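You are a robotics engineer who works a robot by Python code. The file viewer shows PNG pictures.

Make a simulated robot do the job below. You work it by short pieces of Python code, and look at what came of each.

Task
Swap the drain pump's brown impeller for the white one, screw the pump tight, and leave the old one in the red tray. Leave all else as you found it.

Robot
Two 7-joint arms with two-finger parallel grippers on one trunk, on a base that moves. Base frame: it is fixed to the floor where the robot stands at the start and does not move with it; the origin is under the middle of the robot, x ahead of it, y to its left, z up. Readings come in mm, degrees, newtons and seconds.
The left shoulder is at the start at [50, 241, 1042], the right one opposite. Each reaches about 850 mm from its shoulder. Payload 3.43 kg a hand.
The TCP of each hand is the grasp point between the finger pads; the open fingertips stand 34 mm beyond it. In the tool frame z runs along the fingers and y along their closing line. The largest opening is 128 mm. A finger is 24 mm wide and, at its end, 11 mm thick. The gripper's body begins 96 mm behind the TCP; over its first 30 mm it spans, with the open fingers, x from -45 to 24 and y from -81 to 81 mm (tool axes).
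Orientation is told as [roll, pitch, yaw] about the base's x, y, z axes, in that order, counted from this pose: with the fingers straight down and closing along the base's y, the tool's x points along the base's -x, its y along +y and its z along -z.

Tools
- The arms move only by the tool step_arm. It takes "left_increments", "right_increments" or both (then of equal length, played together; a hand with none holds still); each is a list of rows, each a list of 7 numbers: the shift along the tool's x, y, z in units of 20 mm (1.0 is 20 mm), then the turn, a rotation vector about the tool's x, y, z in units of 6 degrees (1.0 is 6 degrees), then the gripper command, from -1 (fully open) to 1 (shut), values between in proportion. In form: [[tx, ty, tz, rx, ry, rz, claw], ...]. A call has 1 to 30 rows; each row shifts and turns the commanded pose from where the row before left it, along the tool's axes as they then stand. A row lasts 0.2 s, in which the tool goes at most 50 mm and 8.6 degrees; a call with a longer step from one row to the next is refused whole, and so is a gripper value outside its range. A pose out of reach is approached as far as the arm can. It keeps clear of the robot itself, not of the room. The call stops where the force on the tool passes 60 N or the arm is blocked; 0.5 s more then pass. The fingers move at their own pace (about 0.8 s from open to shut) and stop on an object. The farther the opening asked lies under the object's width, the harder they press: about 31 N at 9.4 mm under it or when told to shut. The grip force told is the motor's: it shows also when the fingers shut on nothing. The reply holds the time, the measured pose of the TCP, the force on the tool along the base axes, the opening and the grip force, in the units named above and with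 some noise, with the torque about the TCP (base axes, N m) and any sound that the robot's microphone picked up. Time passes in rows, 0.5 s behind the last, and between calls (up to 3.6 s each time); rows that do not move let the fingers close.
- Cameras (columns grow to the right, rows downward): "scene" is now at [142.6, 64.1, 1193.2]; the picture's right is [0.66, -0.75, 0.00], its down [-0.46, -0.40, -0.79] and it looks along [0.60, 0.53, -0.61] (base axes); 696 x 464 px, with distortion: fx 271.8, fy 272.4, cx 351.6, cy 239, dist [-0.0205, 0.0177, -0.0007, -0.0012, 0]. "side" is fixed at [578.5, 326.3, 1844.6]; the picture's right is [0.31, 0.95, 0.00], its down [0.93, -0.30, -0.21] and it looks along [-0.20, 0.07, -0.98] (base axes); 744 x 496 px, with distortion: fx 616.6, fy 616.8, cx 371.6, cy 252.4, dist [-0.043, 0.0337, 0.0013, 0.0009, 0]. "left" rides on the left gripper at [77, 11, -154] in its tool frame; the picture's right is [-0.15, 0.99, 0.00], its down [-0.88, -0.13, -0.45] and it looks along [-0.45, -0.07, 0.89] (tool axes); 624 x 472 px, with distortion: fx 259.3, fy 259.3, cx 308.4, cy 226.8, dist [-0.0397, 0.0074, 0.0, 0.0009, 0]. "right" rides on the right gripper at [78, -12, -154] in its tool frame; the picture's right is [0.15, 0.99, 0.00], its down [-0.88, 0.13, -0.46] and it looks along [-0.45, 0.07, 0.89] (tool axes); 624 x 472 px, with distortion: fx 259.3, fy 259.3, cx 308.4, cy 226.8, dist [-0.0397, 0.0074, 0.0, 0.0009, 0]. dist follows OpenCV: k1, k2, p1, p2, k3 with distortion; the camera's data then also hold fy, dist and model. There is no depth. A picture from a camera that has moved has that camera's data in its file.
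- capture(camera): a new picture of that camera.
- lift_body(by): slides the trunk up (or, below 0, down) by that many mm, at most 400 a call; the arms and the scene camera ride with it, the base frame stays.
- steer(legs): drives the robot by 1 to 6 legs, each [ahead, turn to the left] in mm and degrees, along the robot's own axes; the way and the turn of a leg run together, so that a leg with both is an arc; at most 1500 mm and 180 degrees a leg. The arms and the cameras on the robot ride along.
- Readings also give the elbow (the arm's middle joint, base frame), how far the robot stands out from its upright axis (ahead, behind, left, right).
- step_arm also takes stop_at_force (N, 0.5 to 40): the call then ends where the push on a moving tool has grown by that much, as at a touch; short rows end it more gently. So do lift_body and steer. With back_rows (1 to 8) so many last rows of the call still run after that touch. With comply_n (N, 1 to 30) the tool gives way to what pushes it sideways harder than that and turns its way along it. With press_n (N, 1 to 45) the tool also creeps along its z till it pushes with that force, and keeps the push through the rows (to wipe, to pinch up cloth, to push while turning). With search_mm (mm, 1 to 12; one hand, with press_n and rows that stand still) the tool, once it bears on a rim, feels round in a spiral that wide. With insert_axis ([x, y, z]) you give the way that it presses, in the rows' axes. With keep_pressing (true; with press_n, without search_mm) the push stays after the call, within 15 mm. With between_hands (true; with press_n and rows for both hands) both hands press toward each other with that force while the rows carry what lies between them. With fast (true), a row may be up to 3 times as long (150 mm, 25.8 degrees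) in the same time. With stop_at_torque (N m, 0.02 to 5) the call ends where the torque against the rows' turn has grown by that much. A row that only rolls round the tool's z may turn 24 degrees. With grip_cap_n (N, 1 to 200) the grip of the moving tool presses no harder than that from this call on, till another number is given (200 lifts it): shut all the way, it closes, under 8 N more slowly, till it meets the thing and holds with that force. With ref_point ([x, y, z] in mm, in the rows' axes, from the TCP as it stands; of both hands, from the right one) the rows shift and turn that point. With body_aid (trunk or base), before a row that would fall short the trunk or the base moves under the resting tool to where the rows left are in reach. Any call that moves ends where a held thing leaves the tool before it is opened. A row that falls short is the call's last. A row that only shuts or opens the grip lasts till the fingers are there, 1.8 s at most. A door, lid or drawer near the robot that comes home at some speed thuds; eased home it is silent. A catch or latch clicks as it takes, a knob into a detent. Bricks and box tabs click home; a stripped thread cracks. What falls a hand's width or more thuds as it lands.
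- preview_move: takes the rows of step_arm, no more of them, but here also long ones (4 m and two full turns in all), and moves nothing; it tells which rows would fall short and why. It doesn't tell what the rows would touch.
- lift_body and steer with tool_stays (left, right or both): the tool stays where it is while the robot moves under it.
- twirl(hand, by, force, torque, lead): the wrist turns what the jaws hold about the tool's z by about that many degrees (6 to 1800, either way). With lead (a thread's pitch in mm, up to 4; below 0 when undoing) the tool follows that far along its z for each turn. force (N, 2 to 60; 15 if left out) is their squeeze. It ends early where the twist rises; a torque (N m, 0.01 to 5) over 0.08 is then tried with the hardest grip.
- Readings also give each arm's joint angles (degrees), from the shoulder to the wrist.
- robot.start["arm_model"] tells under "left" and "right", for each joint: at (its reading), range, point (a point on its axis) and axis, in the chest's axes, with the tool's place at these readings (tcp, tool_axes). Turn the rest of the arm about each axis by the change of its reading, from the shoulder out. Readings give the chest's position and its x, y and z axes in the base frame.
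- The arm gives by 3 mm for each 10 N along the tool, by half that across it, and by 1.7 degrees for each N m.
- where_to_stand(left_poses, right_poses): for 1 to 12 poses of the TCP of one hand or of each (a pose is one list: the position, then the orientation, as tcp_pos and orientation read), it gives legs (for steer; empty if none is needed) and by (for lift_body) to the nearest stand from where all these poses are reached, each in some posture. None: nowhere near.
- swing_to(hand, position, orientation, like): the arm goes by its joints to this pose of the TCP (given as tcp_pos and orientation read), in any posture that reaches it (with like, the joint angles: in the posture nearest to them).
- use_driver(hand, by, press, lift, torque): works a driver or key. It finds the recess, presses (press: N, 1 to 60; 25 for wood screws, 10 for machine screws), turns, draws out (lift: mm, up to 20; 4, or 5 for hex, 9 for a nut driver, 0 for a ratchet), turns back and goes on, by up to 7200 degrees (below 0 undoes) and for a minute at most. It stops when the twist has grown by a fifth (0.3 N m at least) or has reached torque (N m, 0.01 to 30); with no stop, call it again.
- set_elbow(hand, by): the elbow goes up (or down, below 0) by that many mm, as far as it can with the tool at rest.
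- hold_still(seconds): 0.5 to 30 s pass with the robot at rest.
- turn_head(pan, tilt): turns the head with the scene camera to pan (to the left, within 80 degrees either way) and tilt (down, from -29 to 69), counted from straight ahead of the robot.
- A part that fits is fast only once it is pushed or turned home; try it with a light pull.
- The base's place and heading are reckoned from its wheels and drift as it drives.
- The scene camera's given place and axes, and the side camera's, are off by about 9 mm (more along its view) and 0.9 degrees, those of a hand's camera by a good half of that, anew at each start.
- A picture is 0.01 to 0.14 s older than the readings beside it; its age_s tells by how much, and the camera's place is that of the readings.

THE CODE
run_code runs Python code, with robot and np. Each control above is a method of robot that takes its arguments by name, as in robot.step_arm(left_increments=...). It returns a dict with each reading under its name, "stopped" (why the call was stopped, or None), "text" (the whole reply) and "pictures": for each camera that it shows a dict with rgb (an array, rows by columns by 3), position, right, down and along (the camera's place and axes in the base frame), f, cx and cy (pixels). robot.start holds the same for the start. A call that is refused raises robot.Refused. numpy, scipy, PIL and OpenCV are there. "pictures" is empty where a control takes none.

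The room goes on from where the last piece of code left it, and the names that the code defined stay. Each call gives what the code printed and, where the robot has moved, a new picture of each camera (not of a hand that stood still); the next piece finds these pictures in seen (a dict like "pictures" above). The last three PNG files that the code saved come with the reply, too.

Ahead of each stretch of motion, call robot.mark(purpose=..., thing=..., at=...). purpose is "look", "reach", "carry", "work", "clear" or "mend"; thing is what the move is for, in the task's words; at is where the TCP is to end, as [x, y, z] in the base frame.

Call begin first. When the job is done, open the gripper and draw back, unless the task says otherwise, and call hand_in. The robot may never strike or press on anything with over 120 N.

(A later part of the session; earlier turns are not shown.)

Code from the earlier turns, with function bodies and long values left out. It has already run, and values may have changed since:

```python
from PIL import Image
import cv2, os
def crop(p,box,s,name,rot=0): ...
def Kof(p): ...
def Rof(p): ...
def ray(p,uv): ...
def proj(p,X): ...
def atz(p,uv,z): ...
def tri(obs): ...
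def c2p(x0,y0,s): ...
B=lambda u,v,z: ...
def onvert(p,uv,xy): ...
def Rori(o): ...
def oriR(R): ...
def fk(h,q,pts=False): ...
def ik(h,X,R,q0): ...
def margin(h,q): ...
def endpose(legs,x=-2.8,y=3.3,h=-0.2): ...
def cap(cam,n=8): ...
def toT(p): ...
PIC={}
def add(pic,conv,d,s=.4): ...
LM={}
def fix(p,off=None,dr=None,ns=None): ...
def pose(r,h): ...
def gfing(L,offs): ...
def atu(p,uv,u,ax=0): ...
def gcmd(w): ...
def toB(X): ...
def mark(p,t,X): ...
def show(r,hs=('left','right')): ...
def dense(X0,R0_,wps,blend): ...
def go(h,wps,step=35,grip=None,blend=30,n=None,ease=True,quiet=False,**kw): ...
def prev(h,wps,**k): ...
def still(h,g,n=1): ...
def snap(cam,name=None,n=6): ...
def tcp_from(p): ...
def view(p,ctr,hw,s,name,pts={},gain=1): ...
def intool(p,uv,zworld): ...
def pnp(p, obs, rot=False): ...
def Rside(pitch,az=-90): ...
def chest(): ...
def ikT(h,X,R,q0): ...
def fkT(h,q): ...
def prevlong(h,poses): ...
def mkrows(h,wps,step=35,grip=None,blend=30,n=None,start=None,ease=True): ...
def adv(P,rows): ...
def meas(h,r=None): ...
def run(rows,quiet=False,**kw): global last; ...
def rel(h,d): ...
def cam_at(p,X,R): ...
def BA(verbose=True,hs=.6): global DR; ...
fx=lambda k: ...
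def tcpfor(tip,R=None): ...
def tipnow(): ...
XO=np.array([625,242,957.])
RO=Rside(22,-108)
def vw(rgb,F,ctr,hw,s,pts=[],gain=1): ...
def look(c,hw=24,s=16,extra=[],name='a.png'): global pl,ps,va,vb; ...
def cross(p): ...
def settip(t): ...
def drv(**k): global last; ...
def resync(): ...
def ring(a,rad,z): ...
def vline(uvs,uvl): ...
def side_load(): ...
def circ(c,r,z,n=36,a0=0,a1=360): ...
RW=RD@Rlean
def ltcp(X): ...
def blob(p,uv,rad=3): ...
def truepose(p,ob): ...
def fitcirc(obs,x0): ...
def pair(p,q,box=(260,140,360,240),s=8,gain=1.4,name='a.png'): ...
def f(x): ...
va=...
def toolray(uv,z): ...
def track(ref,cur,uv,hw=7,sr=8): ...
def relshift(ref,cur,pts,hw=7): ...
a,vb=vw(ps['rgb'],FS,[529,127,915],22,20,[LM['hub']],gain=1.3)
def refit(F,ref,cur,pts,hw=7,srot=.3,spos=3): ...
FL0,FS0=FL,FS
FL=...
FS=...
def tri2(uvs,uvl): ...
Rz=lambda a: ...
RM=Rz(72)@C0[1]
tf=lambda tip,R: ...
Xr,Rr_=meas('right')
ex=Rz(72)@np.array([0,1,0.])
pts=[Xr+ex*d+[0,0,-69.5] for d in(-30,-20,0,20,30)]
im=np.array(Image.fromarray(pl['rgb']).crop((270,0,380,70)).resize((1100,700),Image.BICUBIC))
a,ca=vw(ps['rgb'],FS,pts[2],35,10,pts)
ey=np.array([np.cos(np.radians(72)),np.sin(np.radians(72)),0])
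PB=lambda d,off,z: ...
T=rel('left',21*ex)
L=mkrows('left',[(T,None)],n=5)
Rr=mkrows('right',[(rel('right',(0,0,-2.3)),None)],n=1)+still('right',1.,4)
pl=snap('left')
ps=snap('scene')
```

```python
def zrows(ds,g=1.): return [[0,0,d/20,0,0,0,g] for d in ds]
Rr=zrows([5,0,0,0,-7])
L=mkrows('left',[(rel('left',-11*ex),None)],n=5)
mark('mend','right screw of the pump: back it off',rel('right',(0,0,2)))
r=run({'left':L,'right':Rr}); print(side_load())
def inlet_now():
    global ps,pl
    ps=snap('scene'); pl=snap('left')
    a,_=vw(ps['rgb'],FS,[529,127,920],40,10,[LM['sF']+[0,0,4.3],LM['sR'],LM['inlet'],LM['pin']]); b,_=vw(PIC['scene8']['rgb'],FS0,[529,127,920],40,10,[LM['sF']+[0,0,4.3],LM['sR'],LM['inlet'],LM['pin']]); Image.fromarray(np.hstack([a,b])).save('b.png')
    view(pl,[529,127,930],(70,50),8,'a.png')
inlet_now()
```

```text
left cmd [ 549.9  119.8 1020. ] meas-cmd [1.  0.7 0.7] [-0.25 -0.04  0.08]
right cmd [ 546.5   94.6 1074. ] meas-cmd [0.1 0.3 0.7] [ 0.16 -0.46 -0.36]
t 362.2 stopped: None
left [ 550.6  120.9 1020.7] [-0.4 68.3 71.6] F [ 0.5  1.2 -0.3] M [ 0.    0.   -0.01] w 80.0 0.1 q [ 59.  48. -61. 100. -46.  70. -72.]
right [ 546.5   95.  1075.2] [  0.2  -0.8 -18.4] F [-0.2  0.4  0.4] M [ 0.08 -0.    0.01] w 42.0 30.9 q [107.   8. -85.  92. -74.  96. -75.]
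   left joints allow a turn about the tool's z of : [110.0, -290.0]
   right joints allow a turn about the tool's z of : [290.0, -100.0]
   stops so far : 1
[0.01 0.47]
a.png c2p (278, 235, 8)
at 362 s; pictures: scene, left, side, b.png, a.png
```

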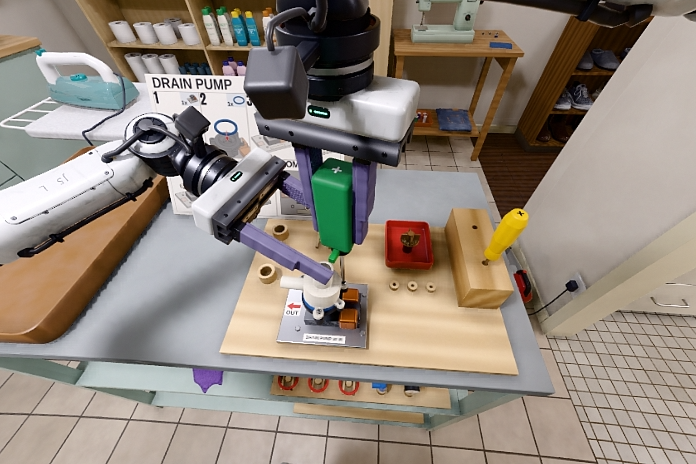

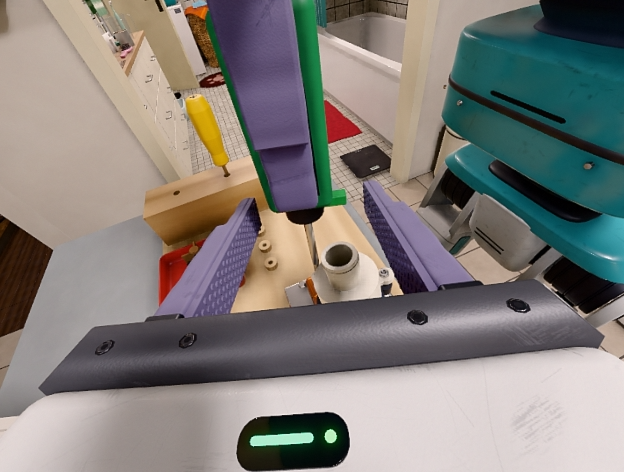

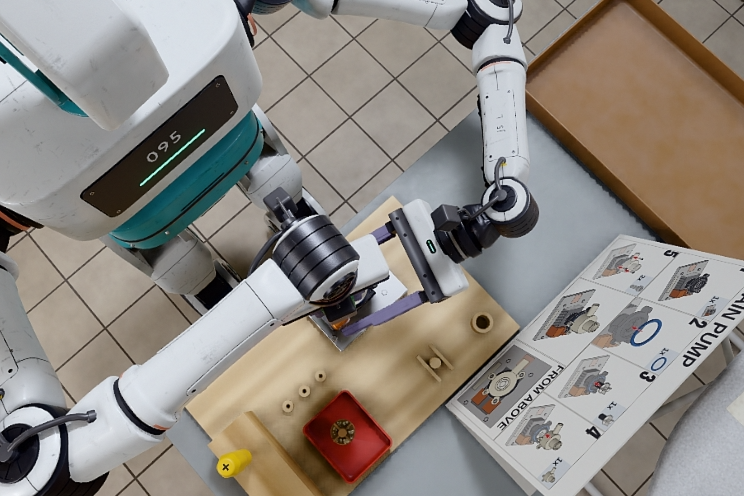

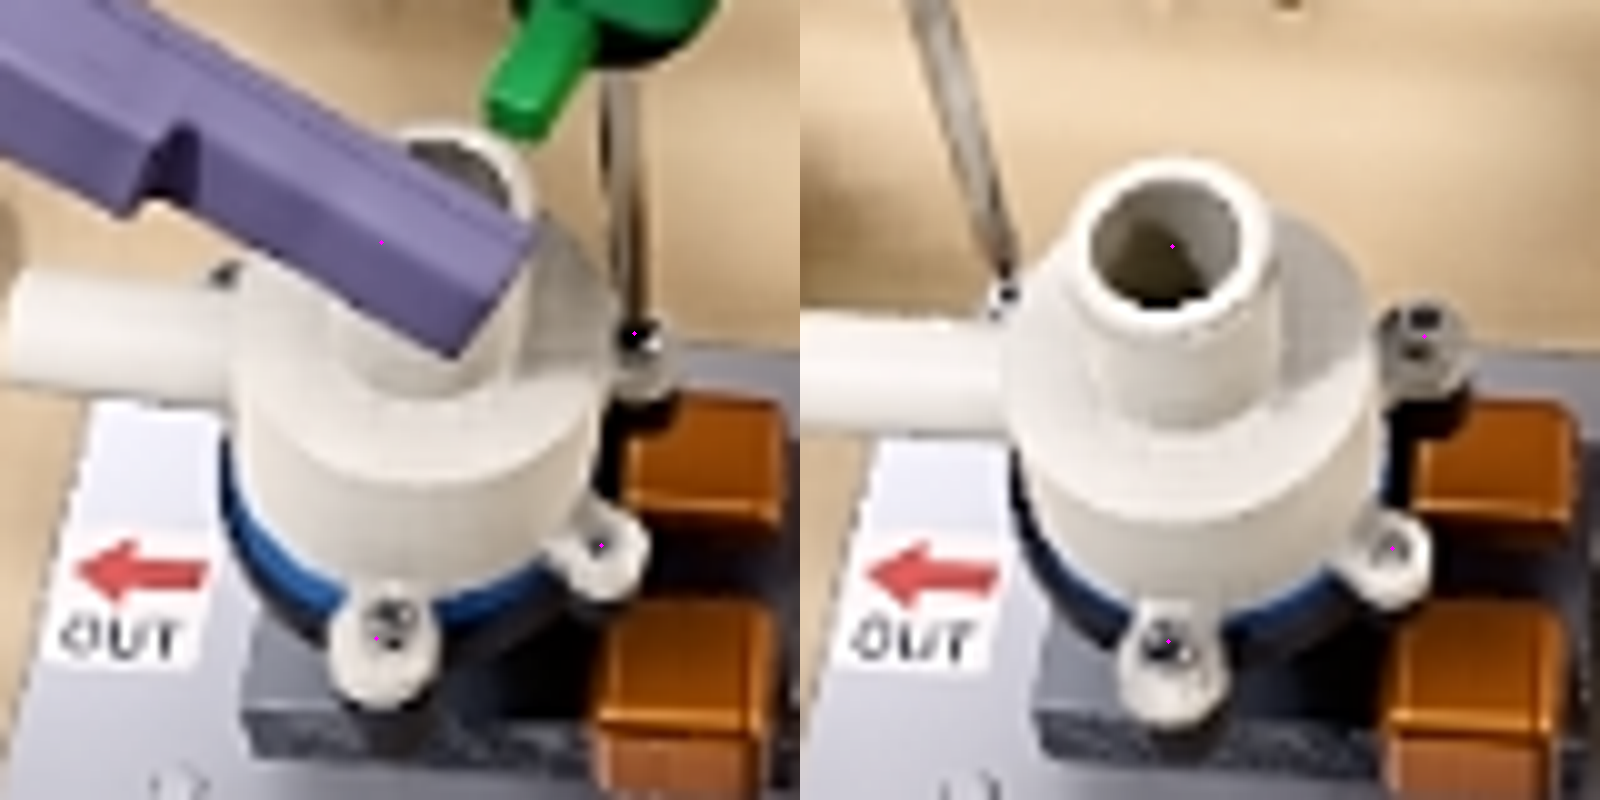

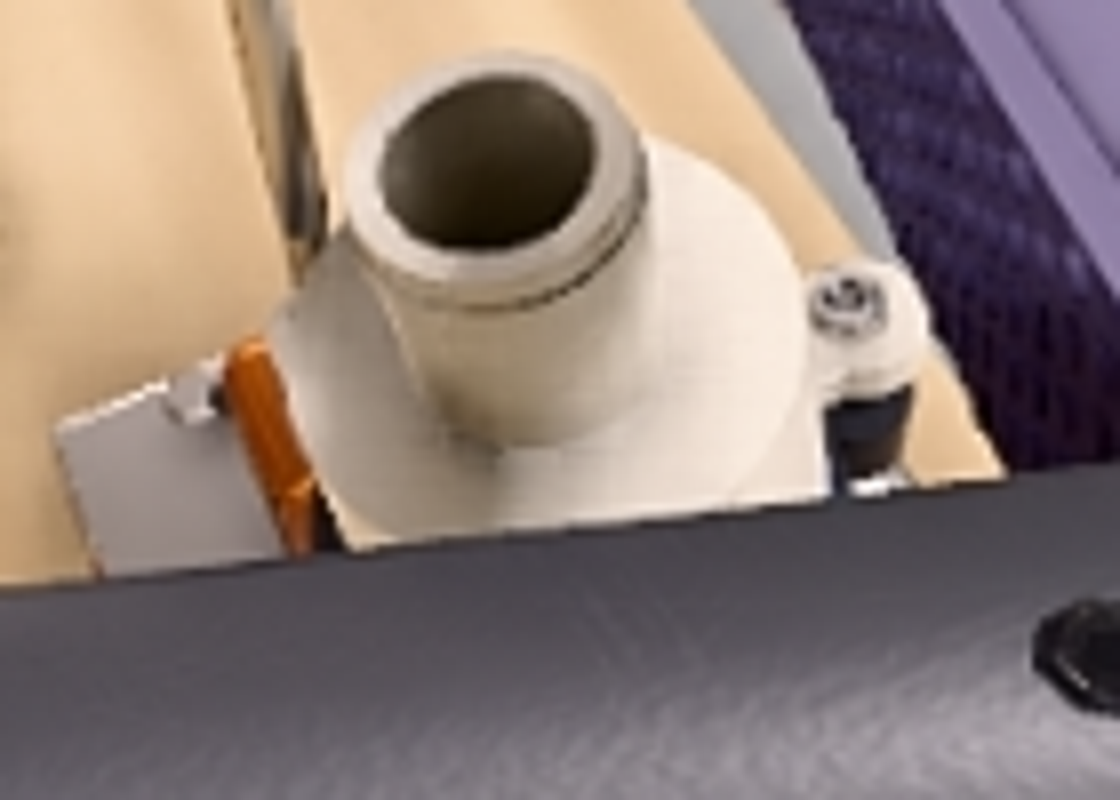

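```python
pl0=pl
r=run({'right':zrows([7,0,0,0,0,0,0,0,-8])}); print(side_load())
inlet_now(); print(track(pl0,pl,(339,255),14,12))
```

```text
right cmd [ 546.5   94.6 1075. ] meas-cmd [ 0.3  0.1 -0.3] [ 0.24 -0.45 -0.31]
t 364.5 stopped: None
right [ 546.7   94.7 1075.2] [  0.3  -0.8 -18.3] F [-0.6  0.1 -2.5] M [ 0.08 -0.   -0.01] w 42.0 30.7 q [107.   8. -85.  92. -74.  96. -75.]
   right joints allow a turn about the tool's z of : [290.0, -100.0]
   stops so far : 1
[0.01 0.47]
a.png c2p (279, 235, 8)
(array([9.12, 6.88]), 0.8817857503890991)
at 364 s; pictures: scene, side, b.png, a.png
```

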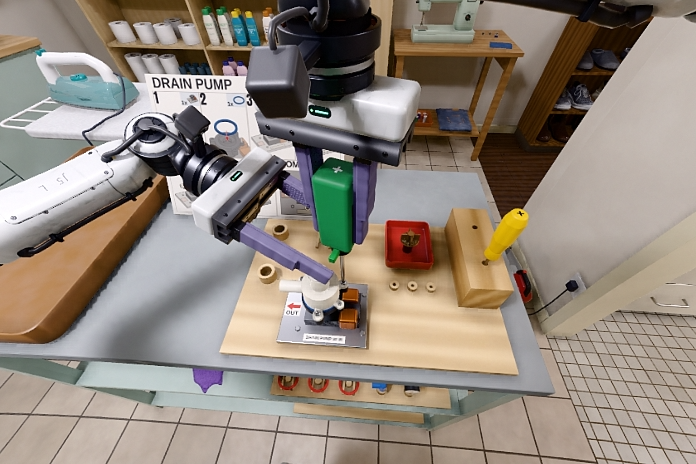

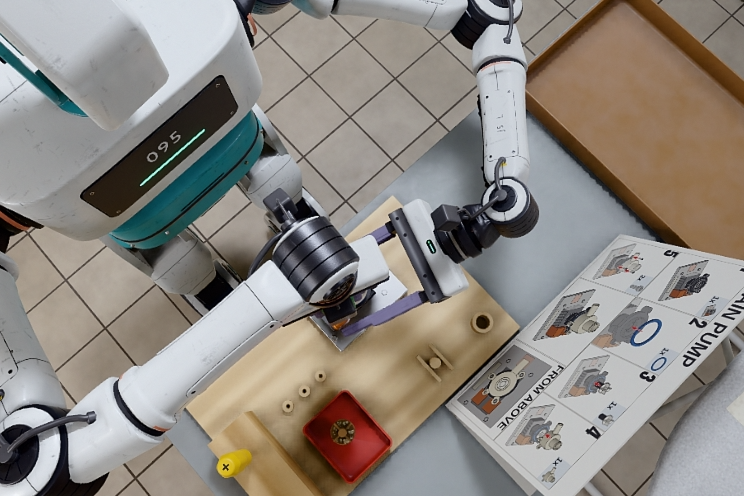

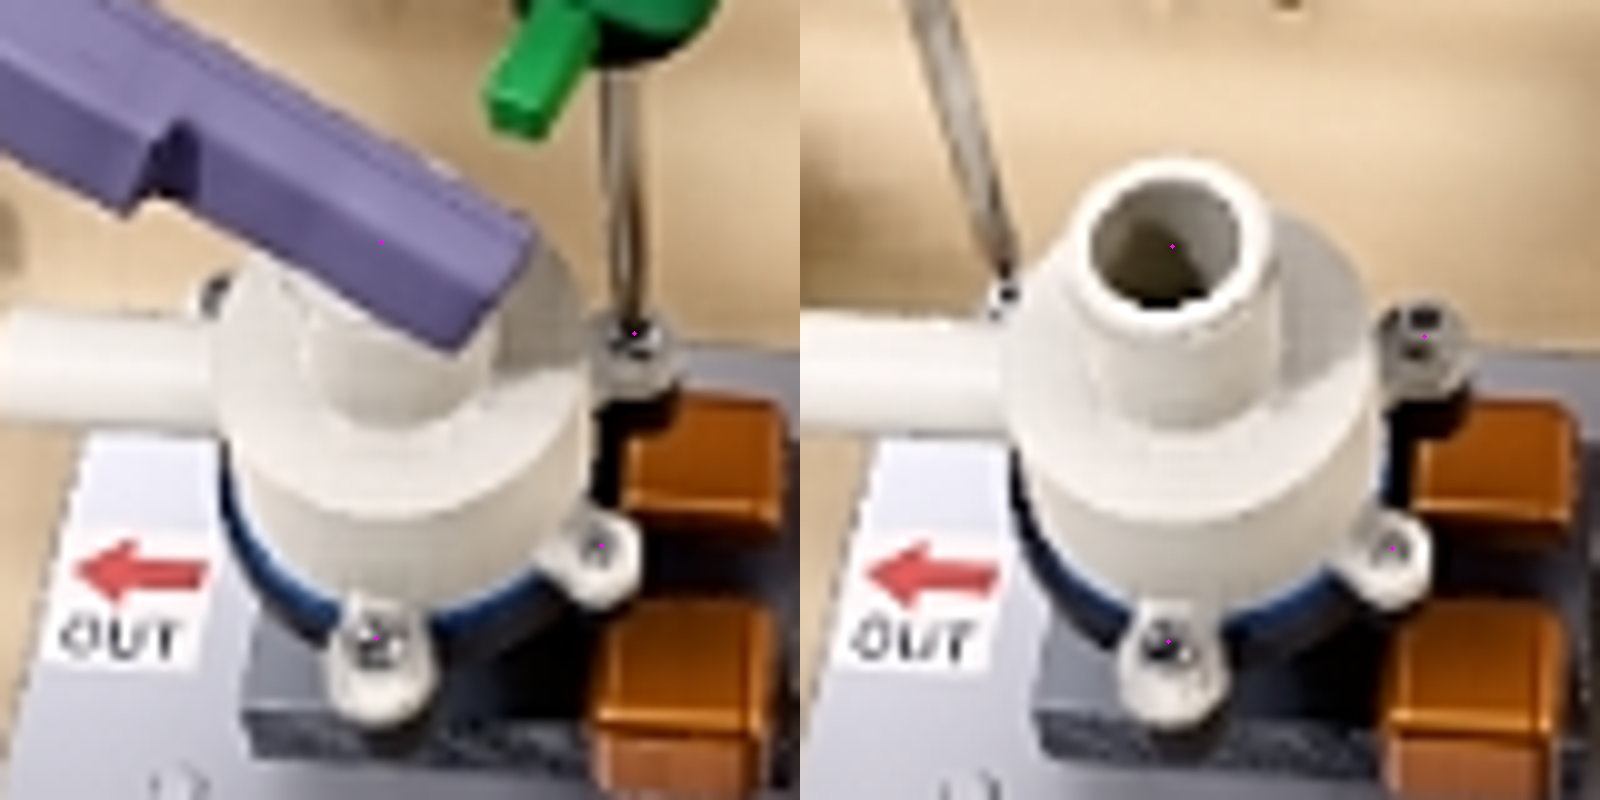

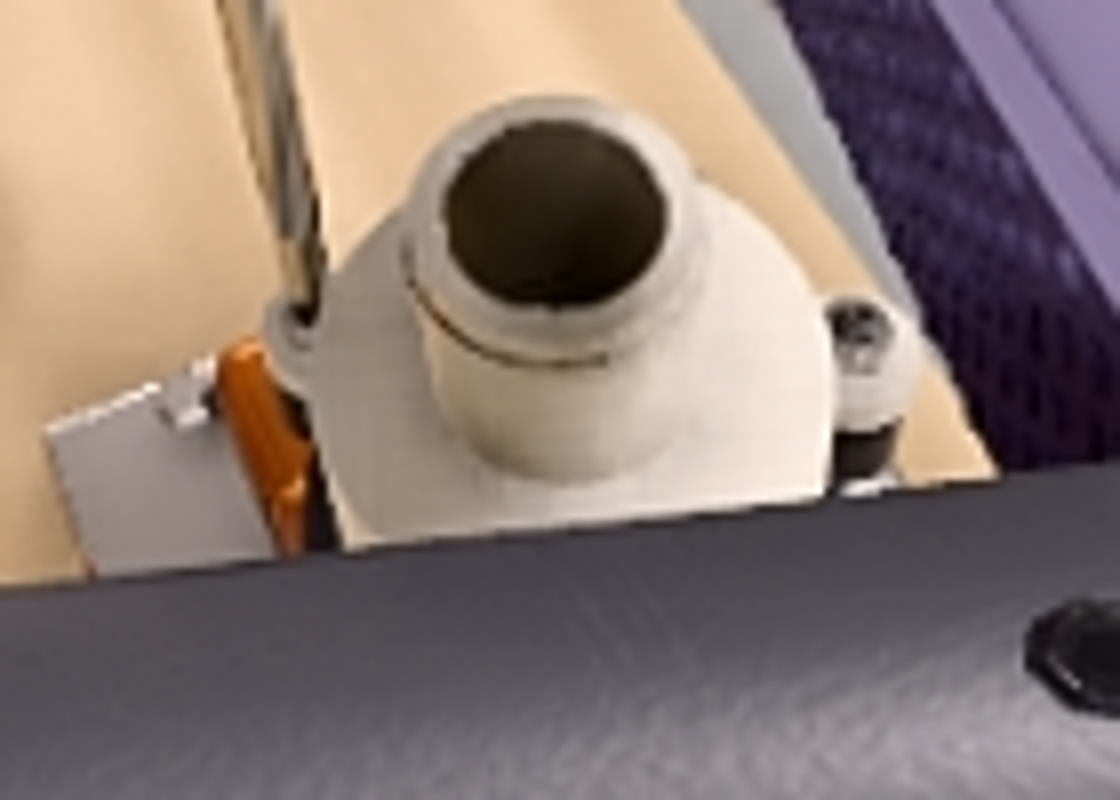

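```python
T=rel('left',-23.3*ex)
mark('mend',"driver's direction bar",T)
r=go('left',[(T,None)],n=5); show(r,['right'])
print(cross(snap('right')))
inlet_now(); view(pl,(318,220),(110,90),5,'c.png')
```

```text
left cmd [ 572.   112.6 1020. ] meas-cmd [0.7 0.3 1.4] [-0.24 -0.1  -0.  ]
t 365.8 stopped: None
left [ 572.4  112.5 1021.9] [-0.4 68.3 71.5] F [ 0.9  0.1 -0.3] M [0.02 0.01 0.  ] w 80.0 0.1 q [ 60.  44. -61.  94. -47.  72. -73.]
   left joints allow a turn about the tool's z of : [110.0, -290.0]
   heard : click
   stops so far : 1
t 365.8 stopped: None
right [ 546.8   95.1 1075.3] [  0.2  -0.8 -18.2] F [ 0.7 -0.4 -3.5] M [-0.01  0.09 -0.03] w 42.0 31.4 q [107.   8. -85.  92. -74.  96. -75.]
   left joints allow a turn about the tool's z of : [110.0, -290.0]
   heard : click
   stops so far : 1
[308.6  284.11 174.69 280.   176.14]
a.png c2p (304, 232, 8)
c.png c2p (208, 130, 5)
at 366 s; pictures: scene, left, side, b.png, a.png, c.png
```

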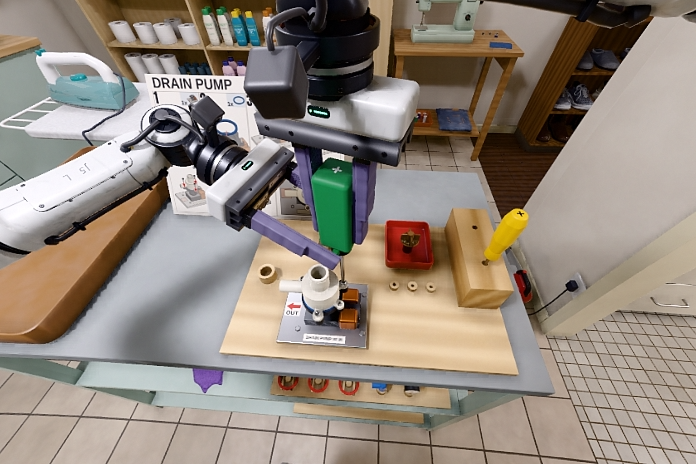

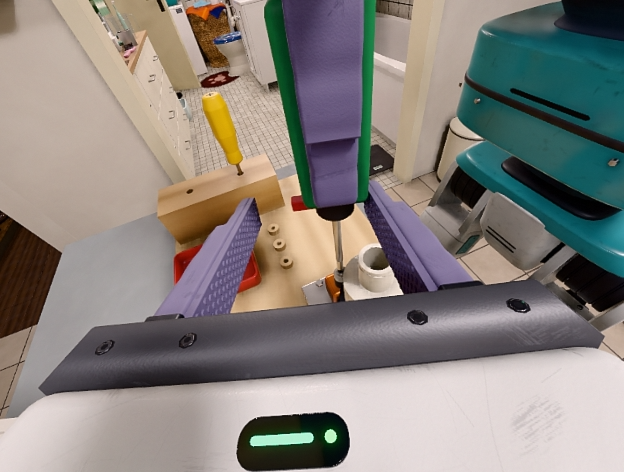

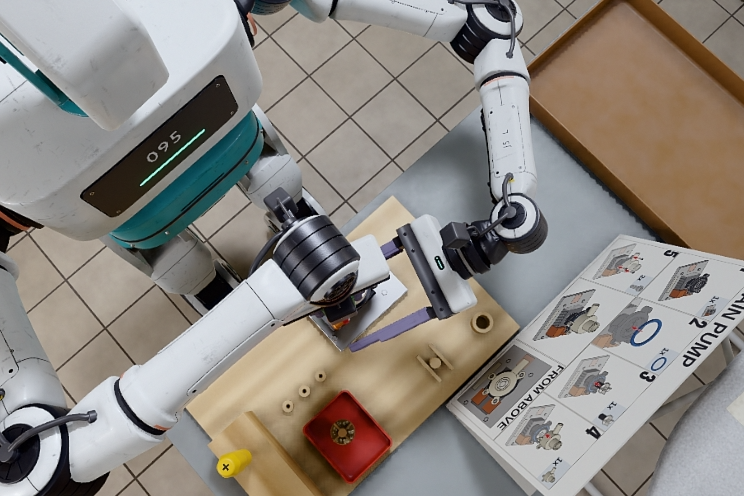

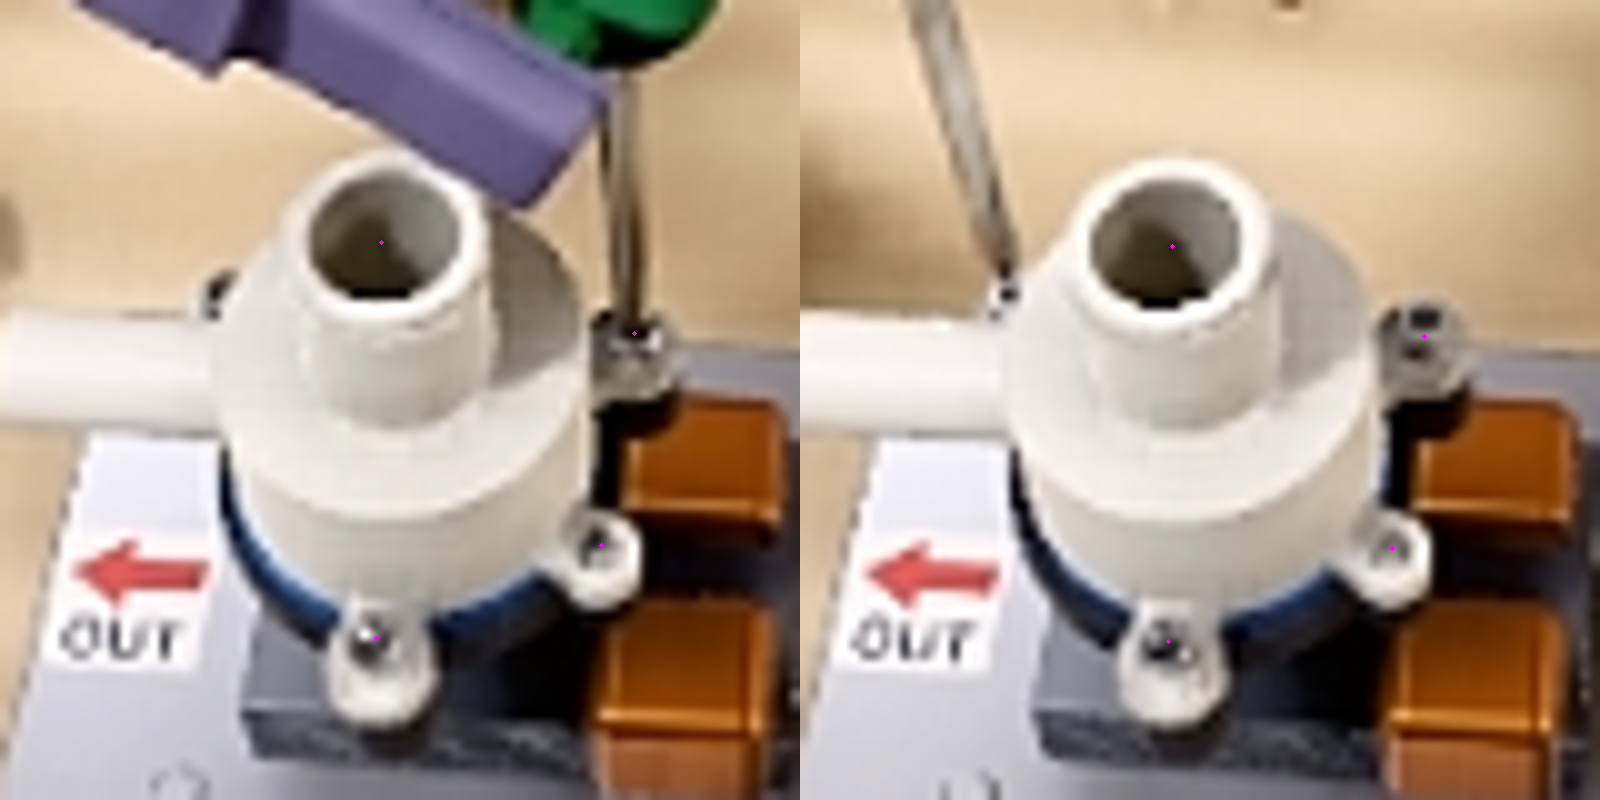

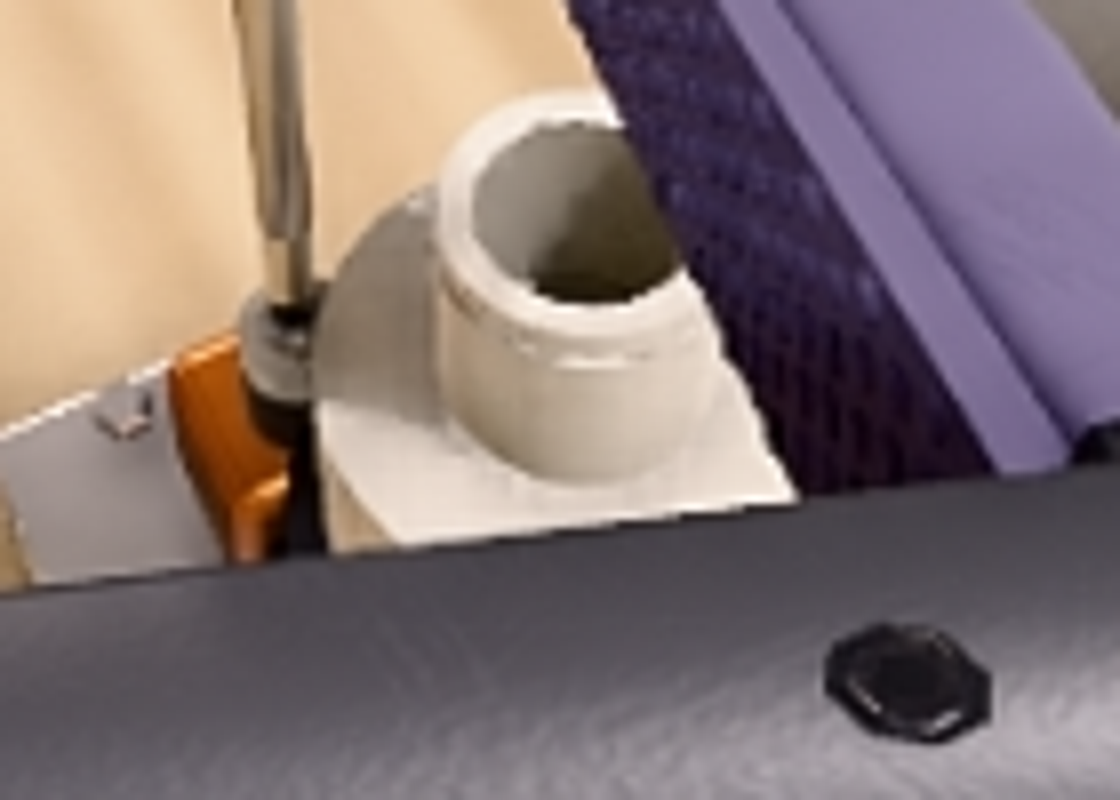

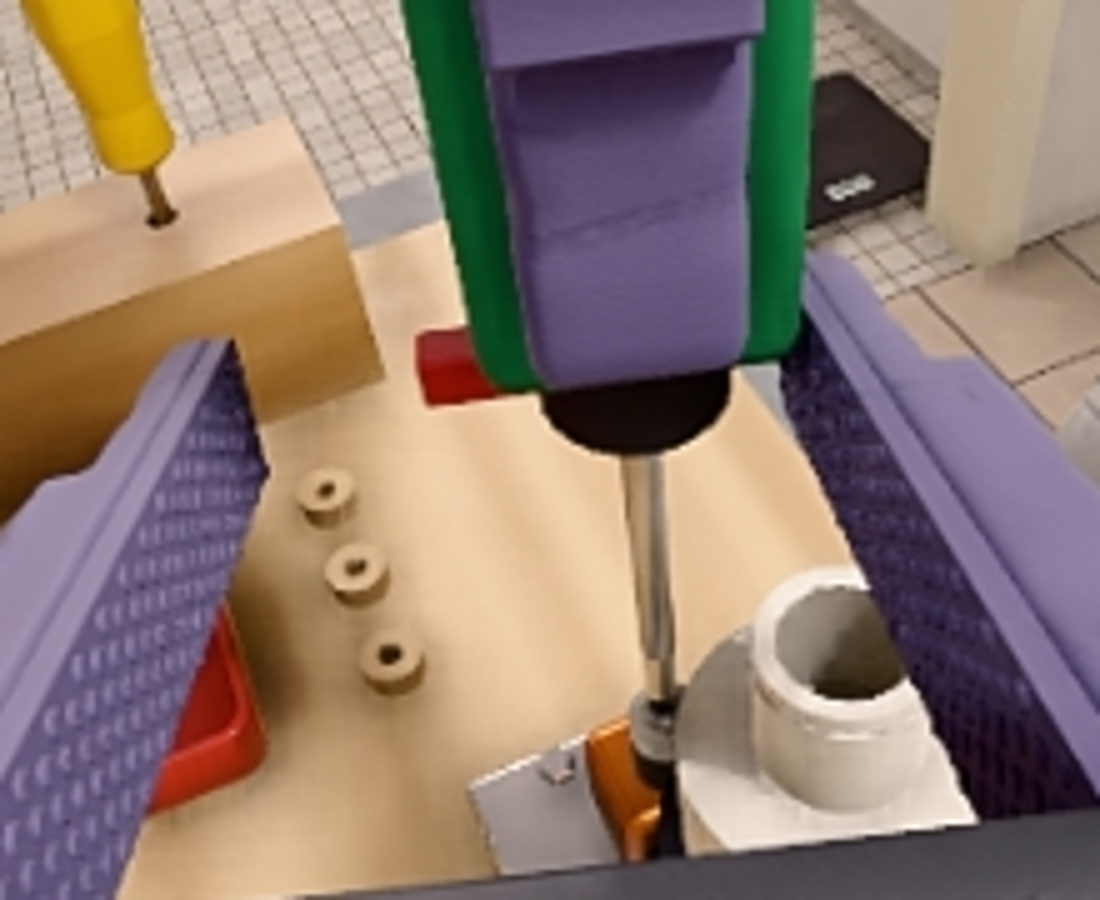

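```python
L=mkrows('left',[(PB(32,-15.5,1020.5),RO),(PB(105,-17,1018),RO),(XO,RO)],step=28,grip=-1.,blend=30)
Rt=lambda a:Rz(a)@RW
t0=tipnow(); print(t0)
T=np.array([490.9,125.6,1088.0])
W=[(rel('right',(0,0,12)),RM),(tcpfor(ring(-75,46,934),Rt(62)),Rt(62)),(tcpfor(ring(-120,49,935),Rt(34)),Rt(34)),(tcpfor(ring(-163,46,934),Rt(8)),Rt(8)),(T,RW)]
Rr=mkrows('right',W,n=12,blend=10,grip=1.)
print(np.round(Rr,2))
Rr=still('right',1.,3)+Rr; L=L+still('left',-1.,len(Rr)-len(L))
print(robot.preview_move(left_increments=L,right_increments=Rr)['text'])
assert np.abs(np.array(Rr)[:,3:6]).max()<1.42
mark('reach','front screw of the pump, with the driver',T)
r=run({'left':L,'right':Rr})
def refit_both():
    global FL,FS,ps,pl
    import io,contextlib
    pl=snap('left'); ps=snap('scene')
    with contextlib.redirect_stdout(io.StringIO()) as f:
        FL=refit(FL0,PIC['left7'],pl,[LM[k] for k in('plBL','plBR','h1','h2','h3','blkFL','blkBL','peg')]+[np.array([560,150,870.]),np.array([570,85,880.]),np.array([530,190,841.])])
        FS=refit(FS0,PIC['scene8'],ps,[LM[k] for k in('plFL','plFR','plBR','h1','h2','h3','blkFL','blkBL','yel','b1','b3','bdFR')])
    print([l for l in f.getvalue().splitlines() if not l.startswith('  ')])
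refit_both(); look(LM['sF']+[0,0,4.3],16,24)
a,_=vw(PIC['left37']['rgb'],FL,[529,127,925],50,9,[LM['sB'],LM['sF'],LM['sR']]); b,_=vw(pl['rgb'],FL,[529,127,925],50,9,[LM['sB'],LM['sF'],LM['sR']]); Image.fromarray(np.hstack([a,b])).save('b.png')
```

```text
[545.73  95.53 912.79]
[[-0.   -0.03 -0.59  0.    0.    0.06  1.  ]
 [ 0.01 -0.36 -0.28  0.01  0.    0.91  1.  ]
 [ 0.17 -0.36 -0.2   0.01  0.    1.21  1.  ]
 [ 0.42 -0.23 -0.02  0.01  0.    1.21  1.  ]
 [ 0.39 -0.28 -0.01  0.01  0.    1.21  1.  ]
 [ 0.35 -0.33 -0.01  0.01  0.    1.21  1.  ]
 [ 0.41 -0.15  0.    0.01  0.    1.21  1.  ]
 [ 0.49 -0.04  0.01  0.01  0.    1.21  1.  ]
 [ 0.48 -0.1   0.01  0.01  0.    1.21  1.  ]
 [ 0.47 -0.13  0.03  0.01  0.    1.21  1.  ]
 [ 0.42  0.23  0.25  0.01  0.    0.91  1.  ]
 [ 0.21  0.11  0.13  0.    0.    0.42  1.  ]]
every row is in reach
left cmd [625. 242. 957.] meas-cmd [0.1 0.5 0.6] [-0.18 -0.09  0.11]
right cmd [ 490.9  125.6 1088. ] meas-cmd [ 2.   0.9 -0.2] [ 0.07 -0.32  0.  ]
t 369.1 stopped: None
left [625.1 242.8 957.7] [-0.4 68.2 71.7] F [0.9 0.1 0. ] M [ 0.   -0.01 -0.04] w 128.0 0.1 q [ 59.  45. -60.  66. -44.  92. -94.]
right [ 493.2  126.9 1088.1] [  0.2  -0.4 -90. ] F [ 0.5  1.  -3.2] M [-0.02 -0.02  0.01] w 42.0 30.9 q [117.   3. -90.  95. -63.  89.   3.]
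   left joints allow a turn about the tool's z of : [80.0, -300.0]
   right joints allow a turn about the tool's z of : [210.0, -180.0]
   stops so far : 1
['[-0.65  0.7   1.07 -0.19 -0.23  0.18] 0.47725735112618395', '[-0.8   0.91 -2.28 -0.07 -0.11 -0.01] 1.0677079058038998']
at 369 s; pictures: scene, right, left, side, a.png, b.png
```

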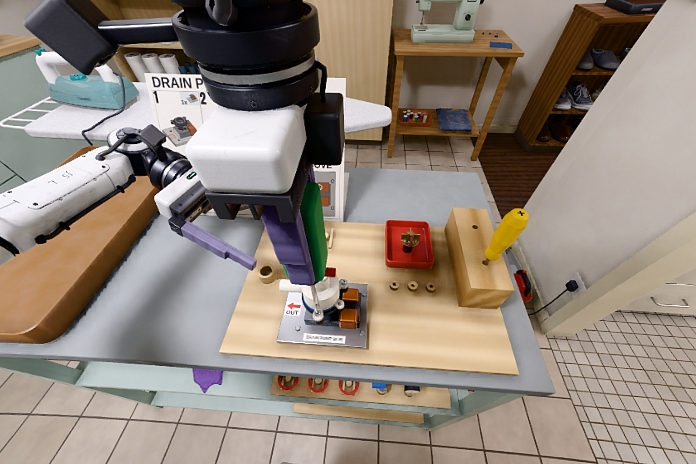

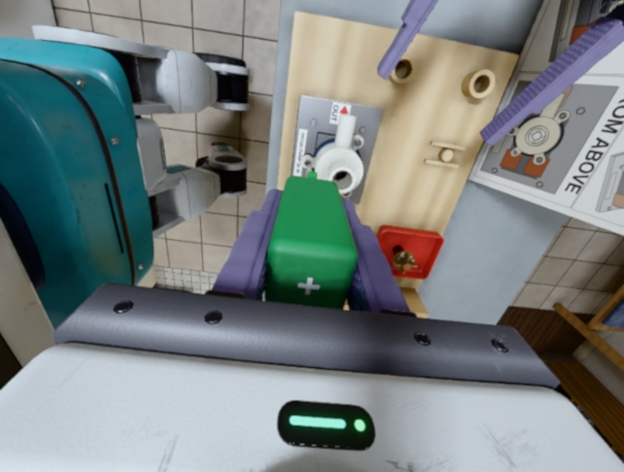

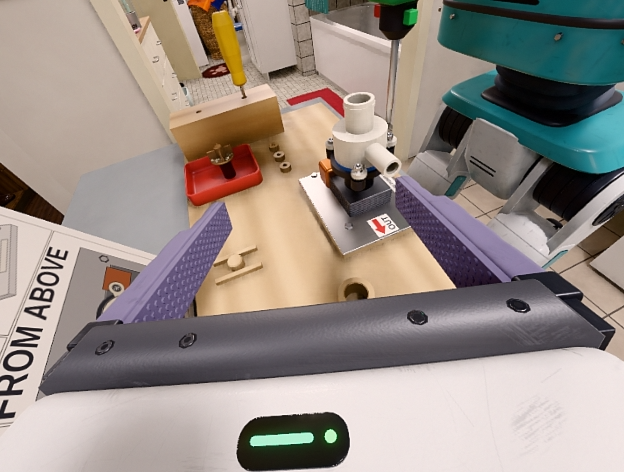

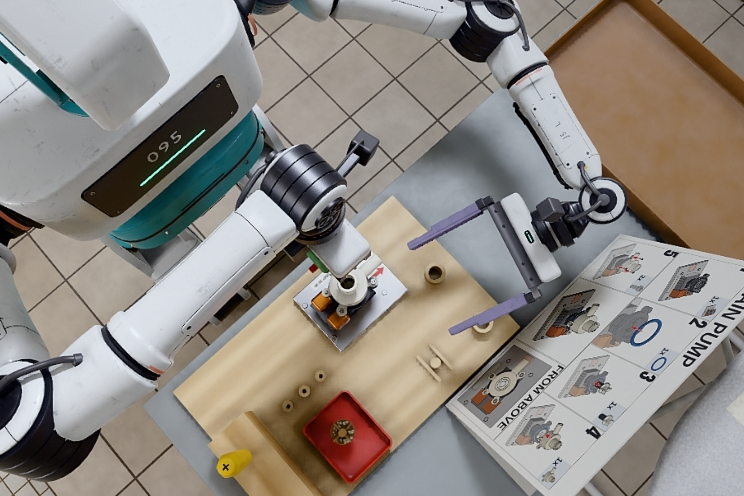

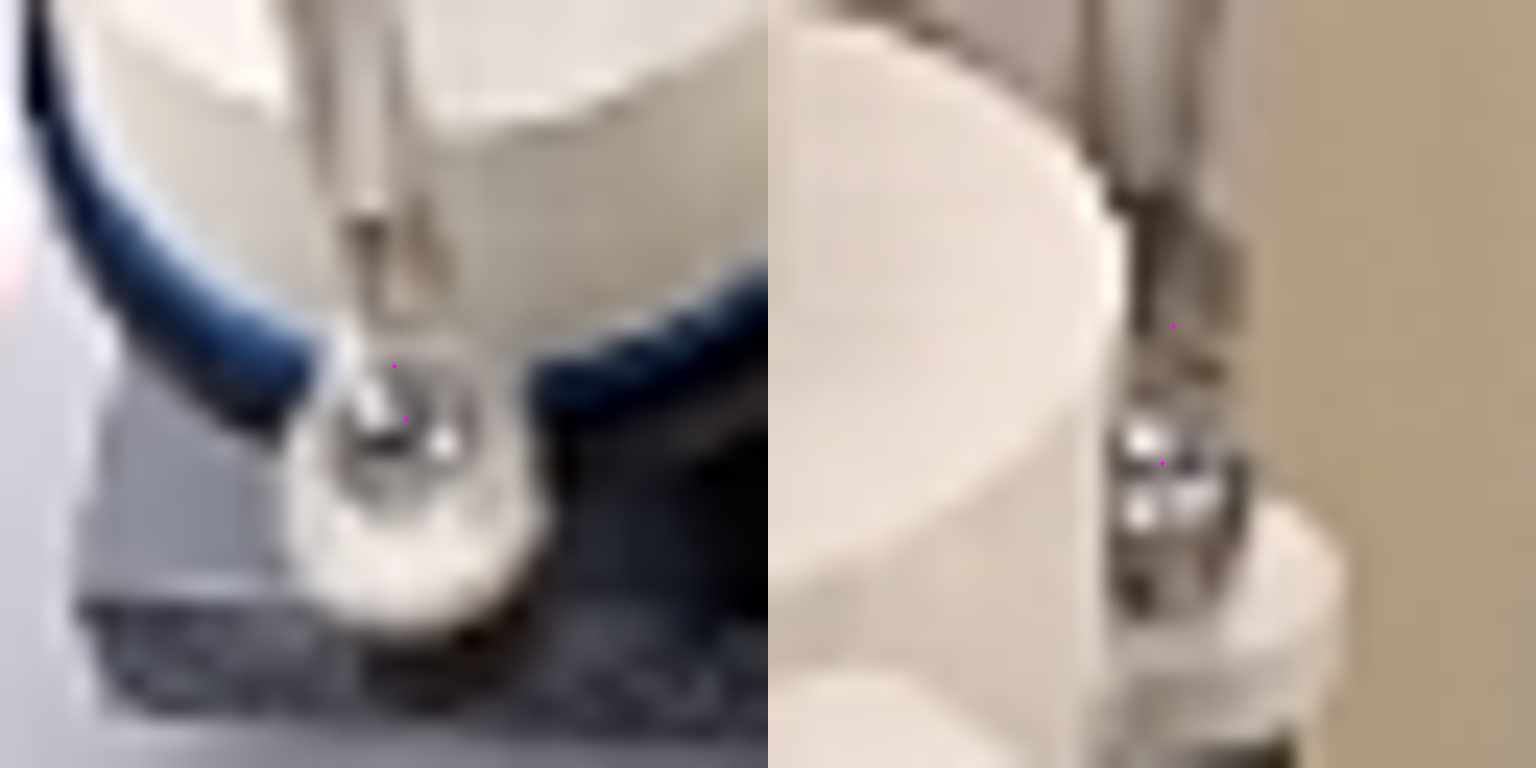

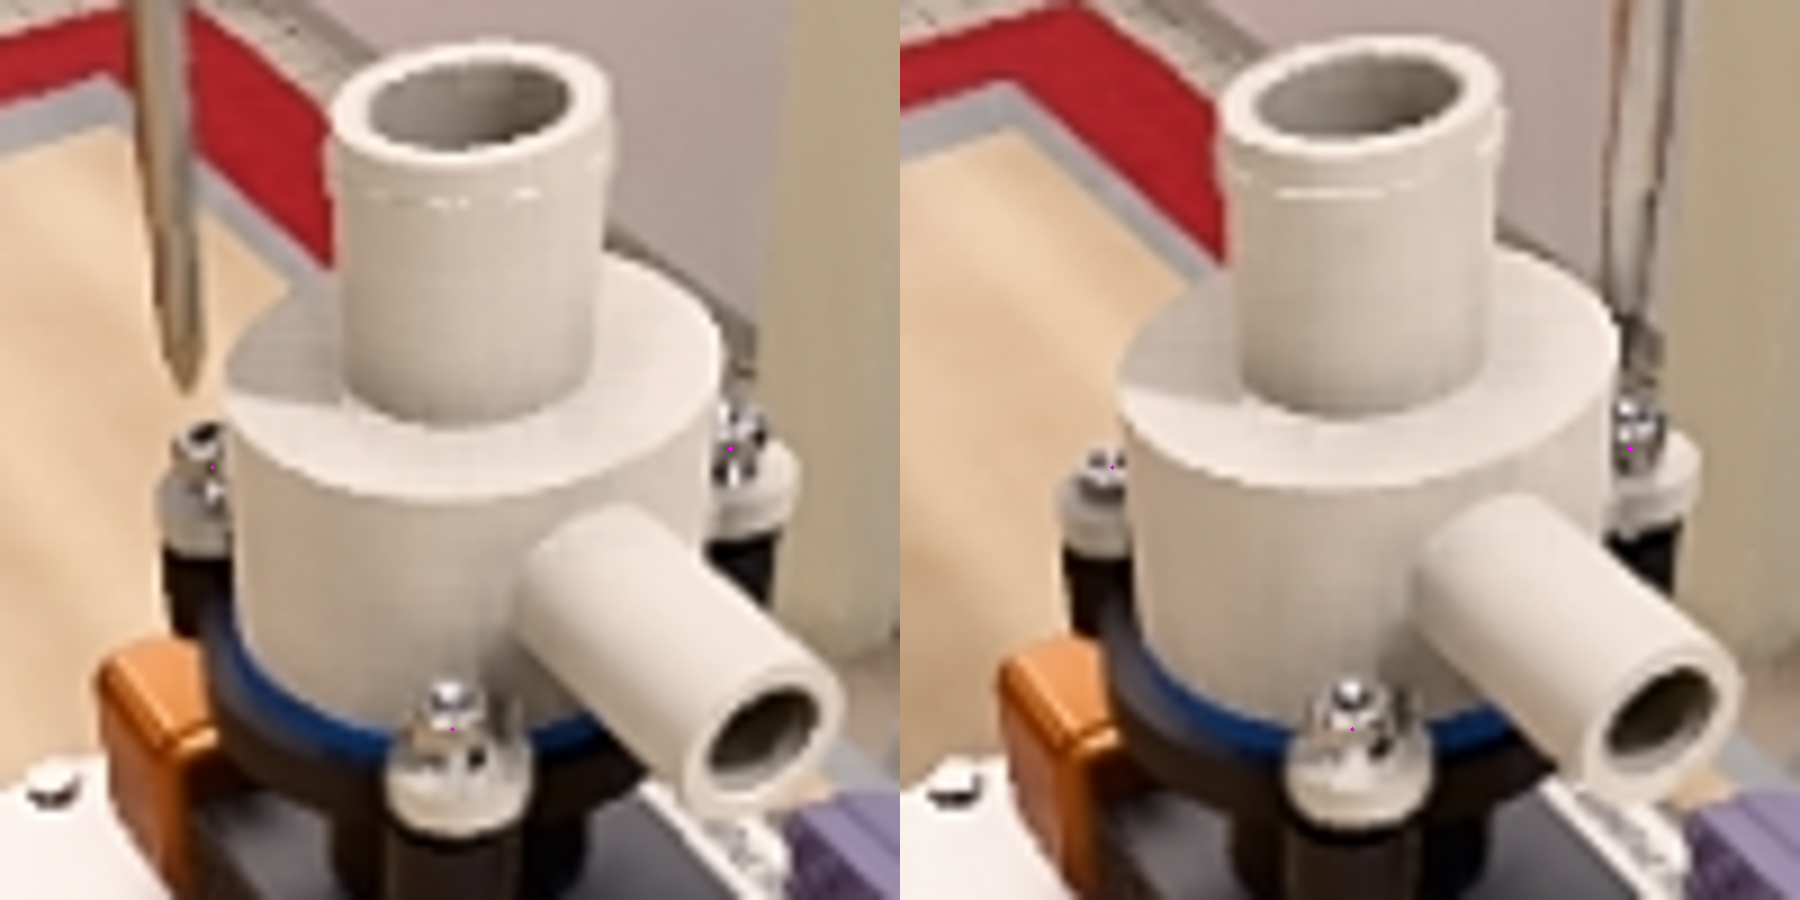

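```python
a=vline(va(400,330),vb(1136,340)); b=vline(va(401,414),vb(1175,455)); print(a,b,b-a)
d=b-a; assert np.linalg.norm(d)<3.2
T=rel('right',(d[0],d[1],-8.4))
mark('reach','front screw of the pump, with the driver',T)
r=go('right',[(rel('right',(d[0],d[1],-3)),None),(T,None)],n=4,blend=1,ease=False)
print(side_load())
look(LM['sF']+[0,0,4.3],16,24)
```

```text
[493.03 127.21] [490.43 127.38] [-2.6   0.18]
right cmd [ 488.3  125.8 1079.6] meas-cmd [ 1.8 -0.1 -0.4] [ 0.29 -0.38  0.01]
t 370.2 stopped: None
right [ 489.7  125.9 1079.2] [  0.3  -0.1 -90. ] F [-0.  -1.3 -3.3] M [ 0.11 -0.02  0.  ] w 42.0 30.6 q [117.   3. -91.  96. -64.  88.   4.]
   right joints allow a turn about the tool's z of : [200.0, -180.0]
   stops so far : 1
[0.11 0.69]
at 370 s; pictures: scene, right, side, a.png
```

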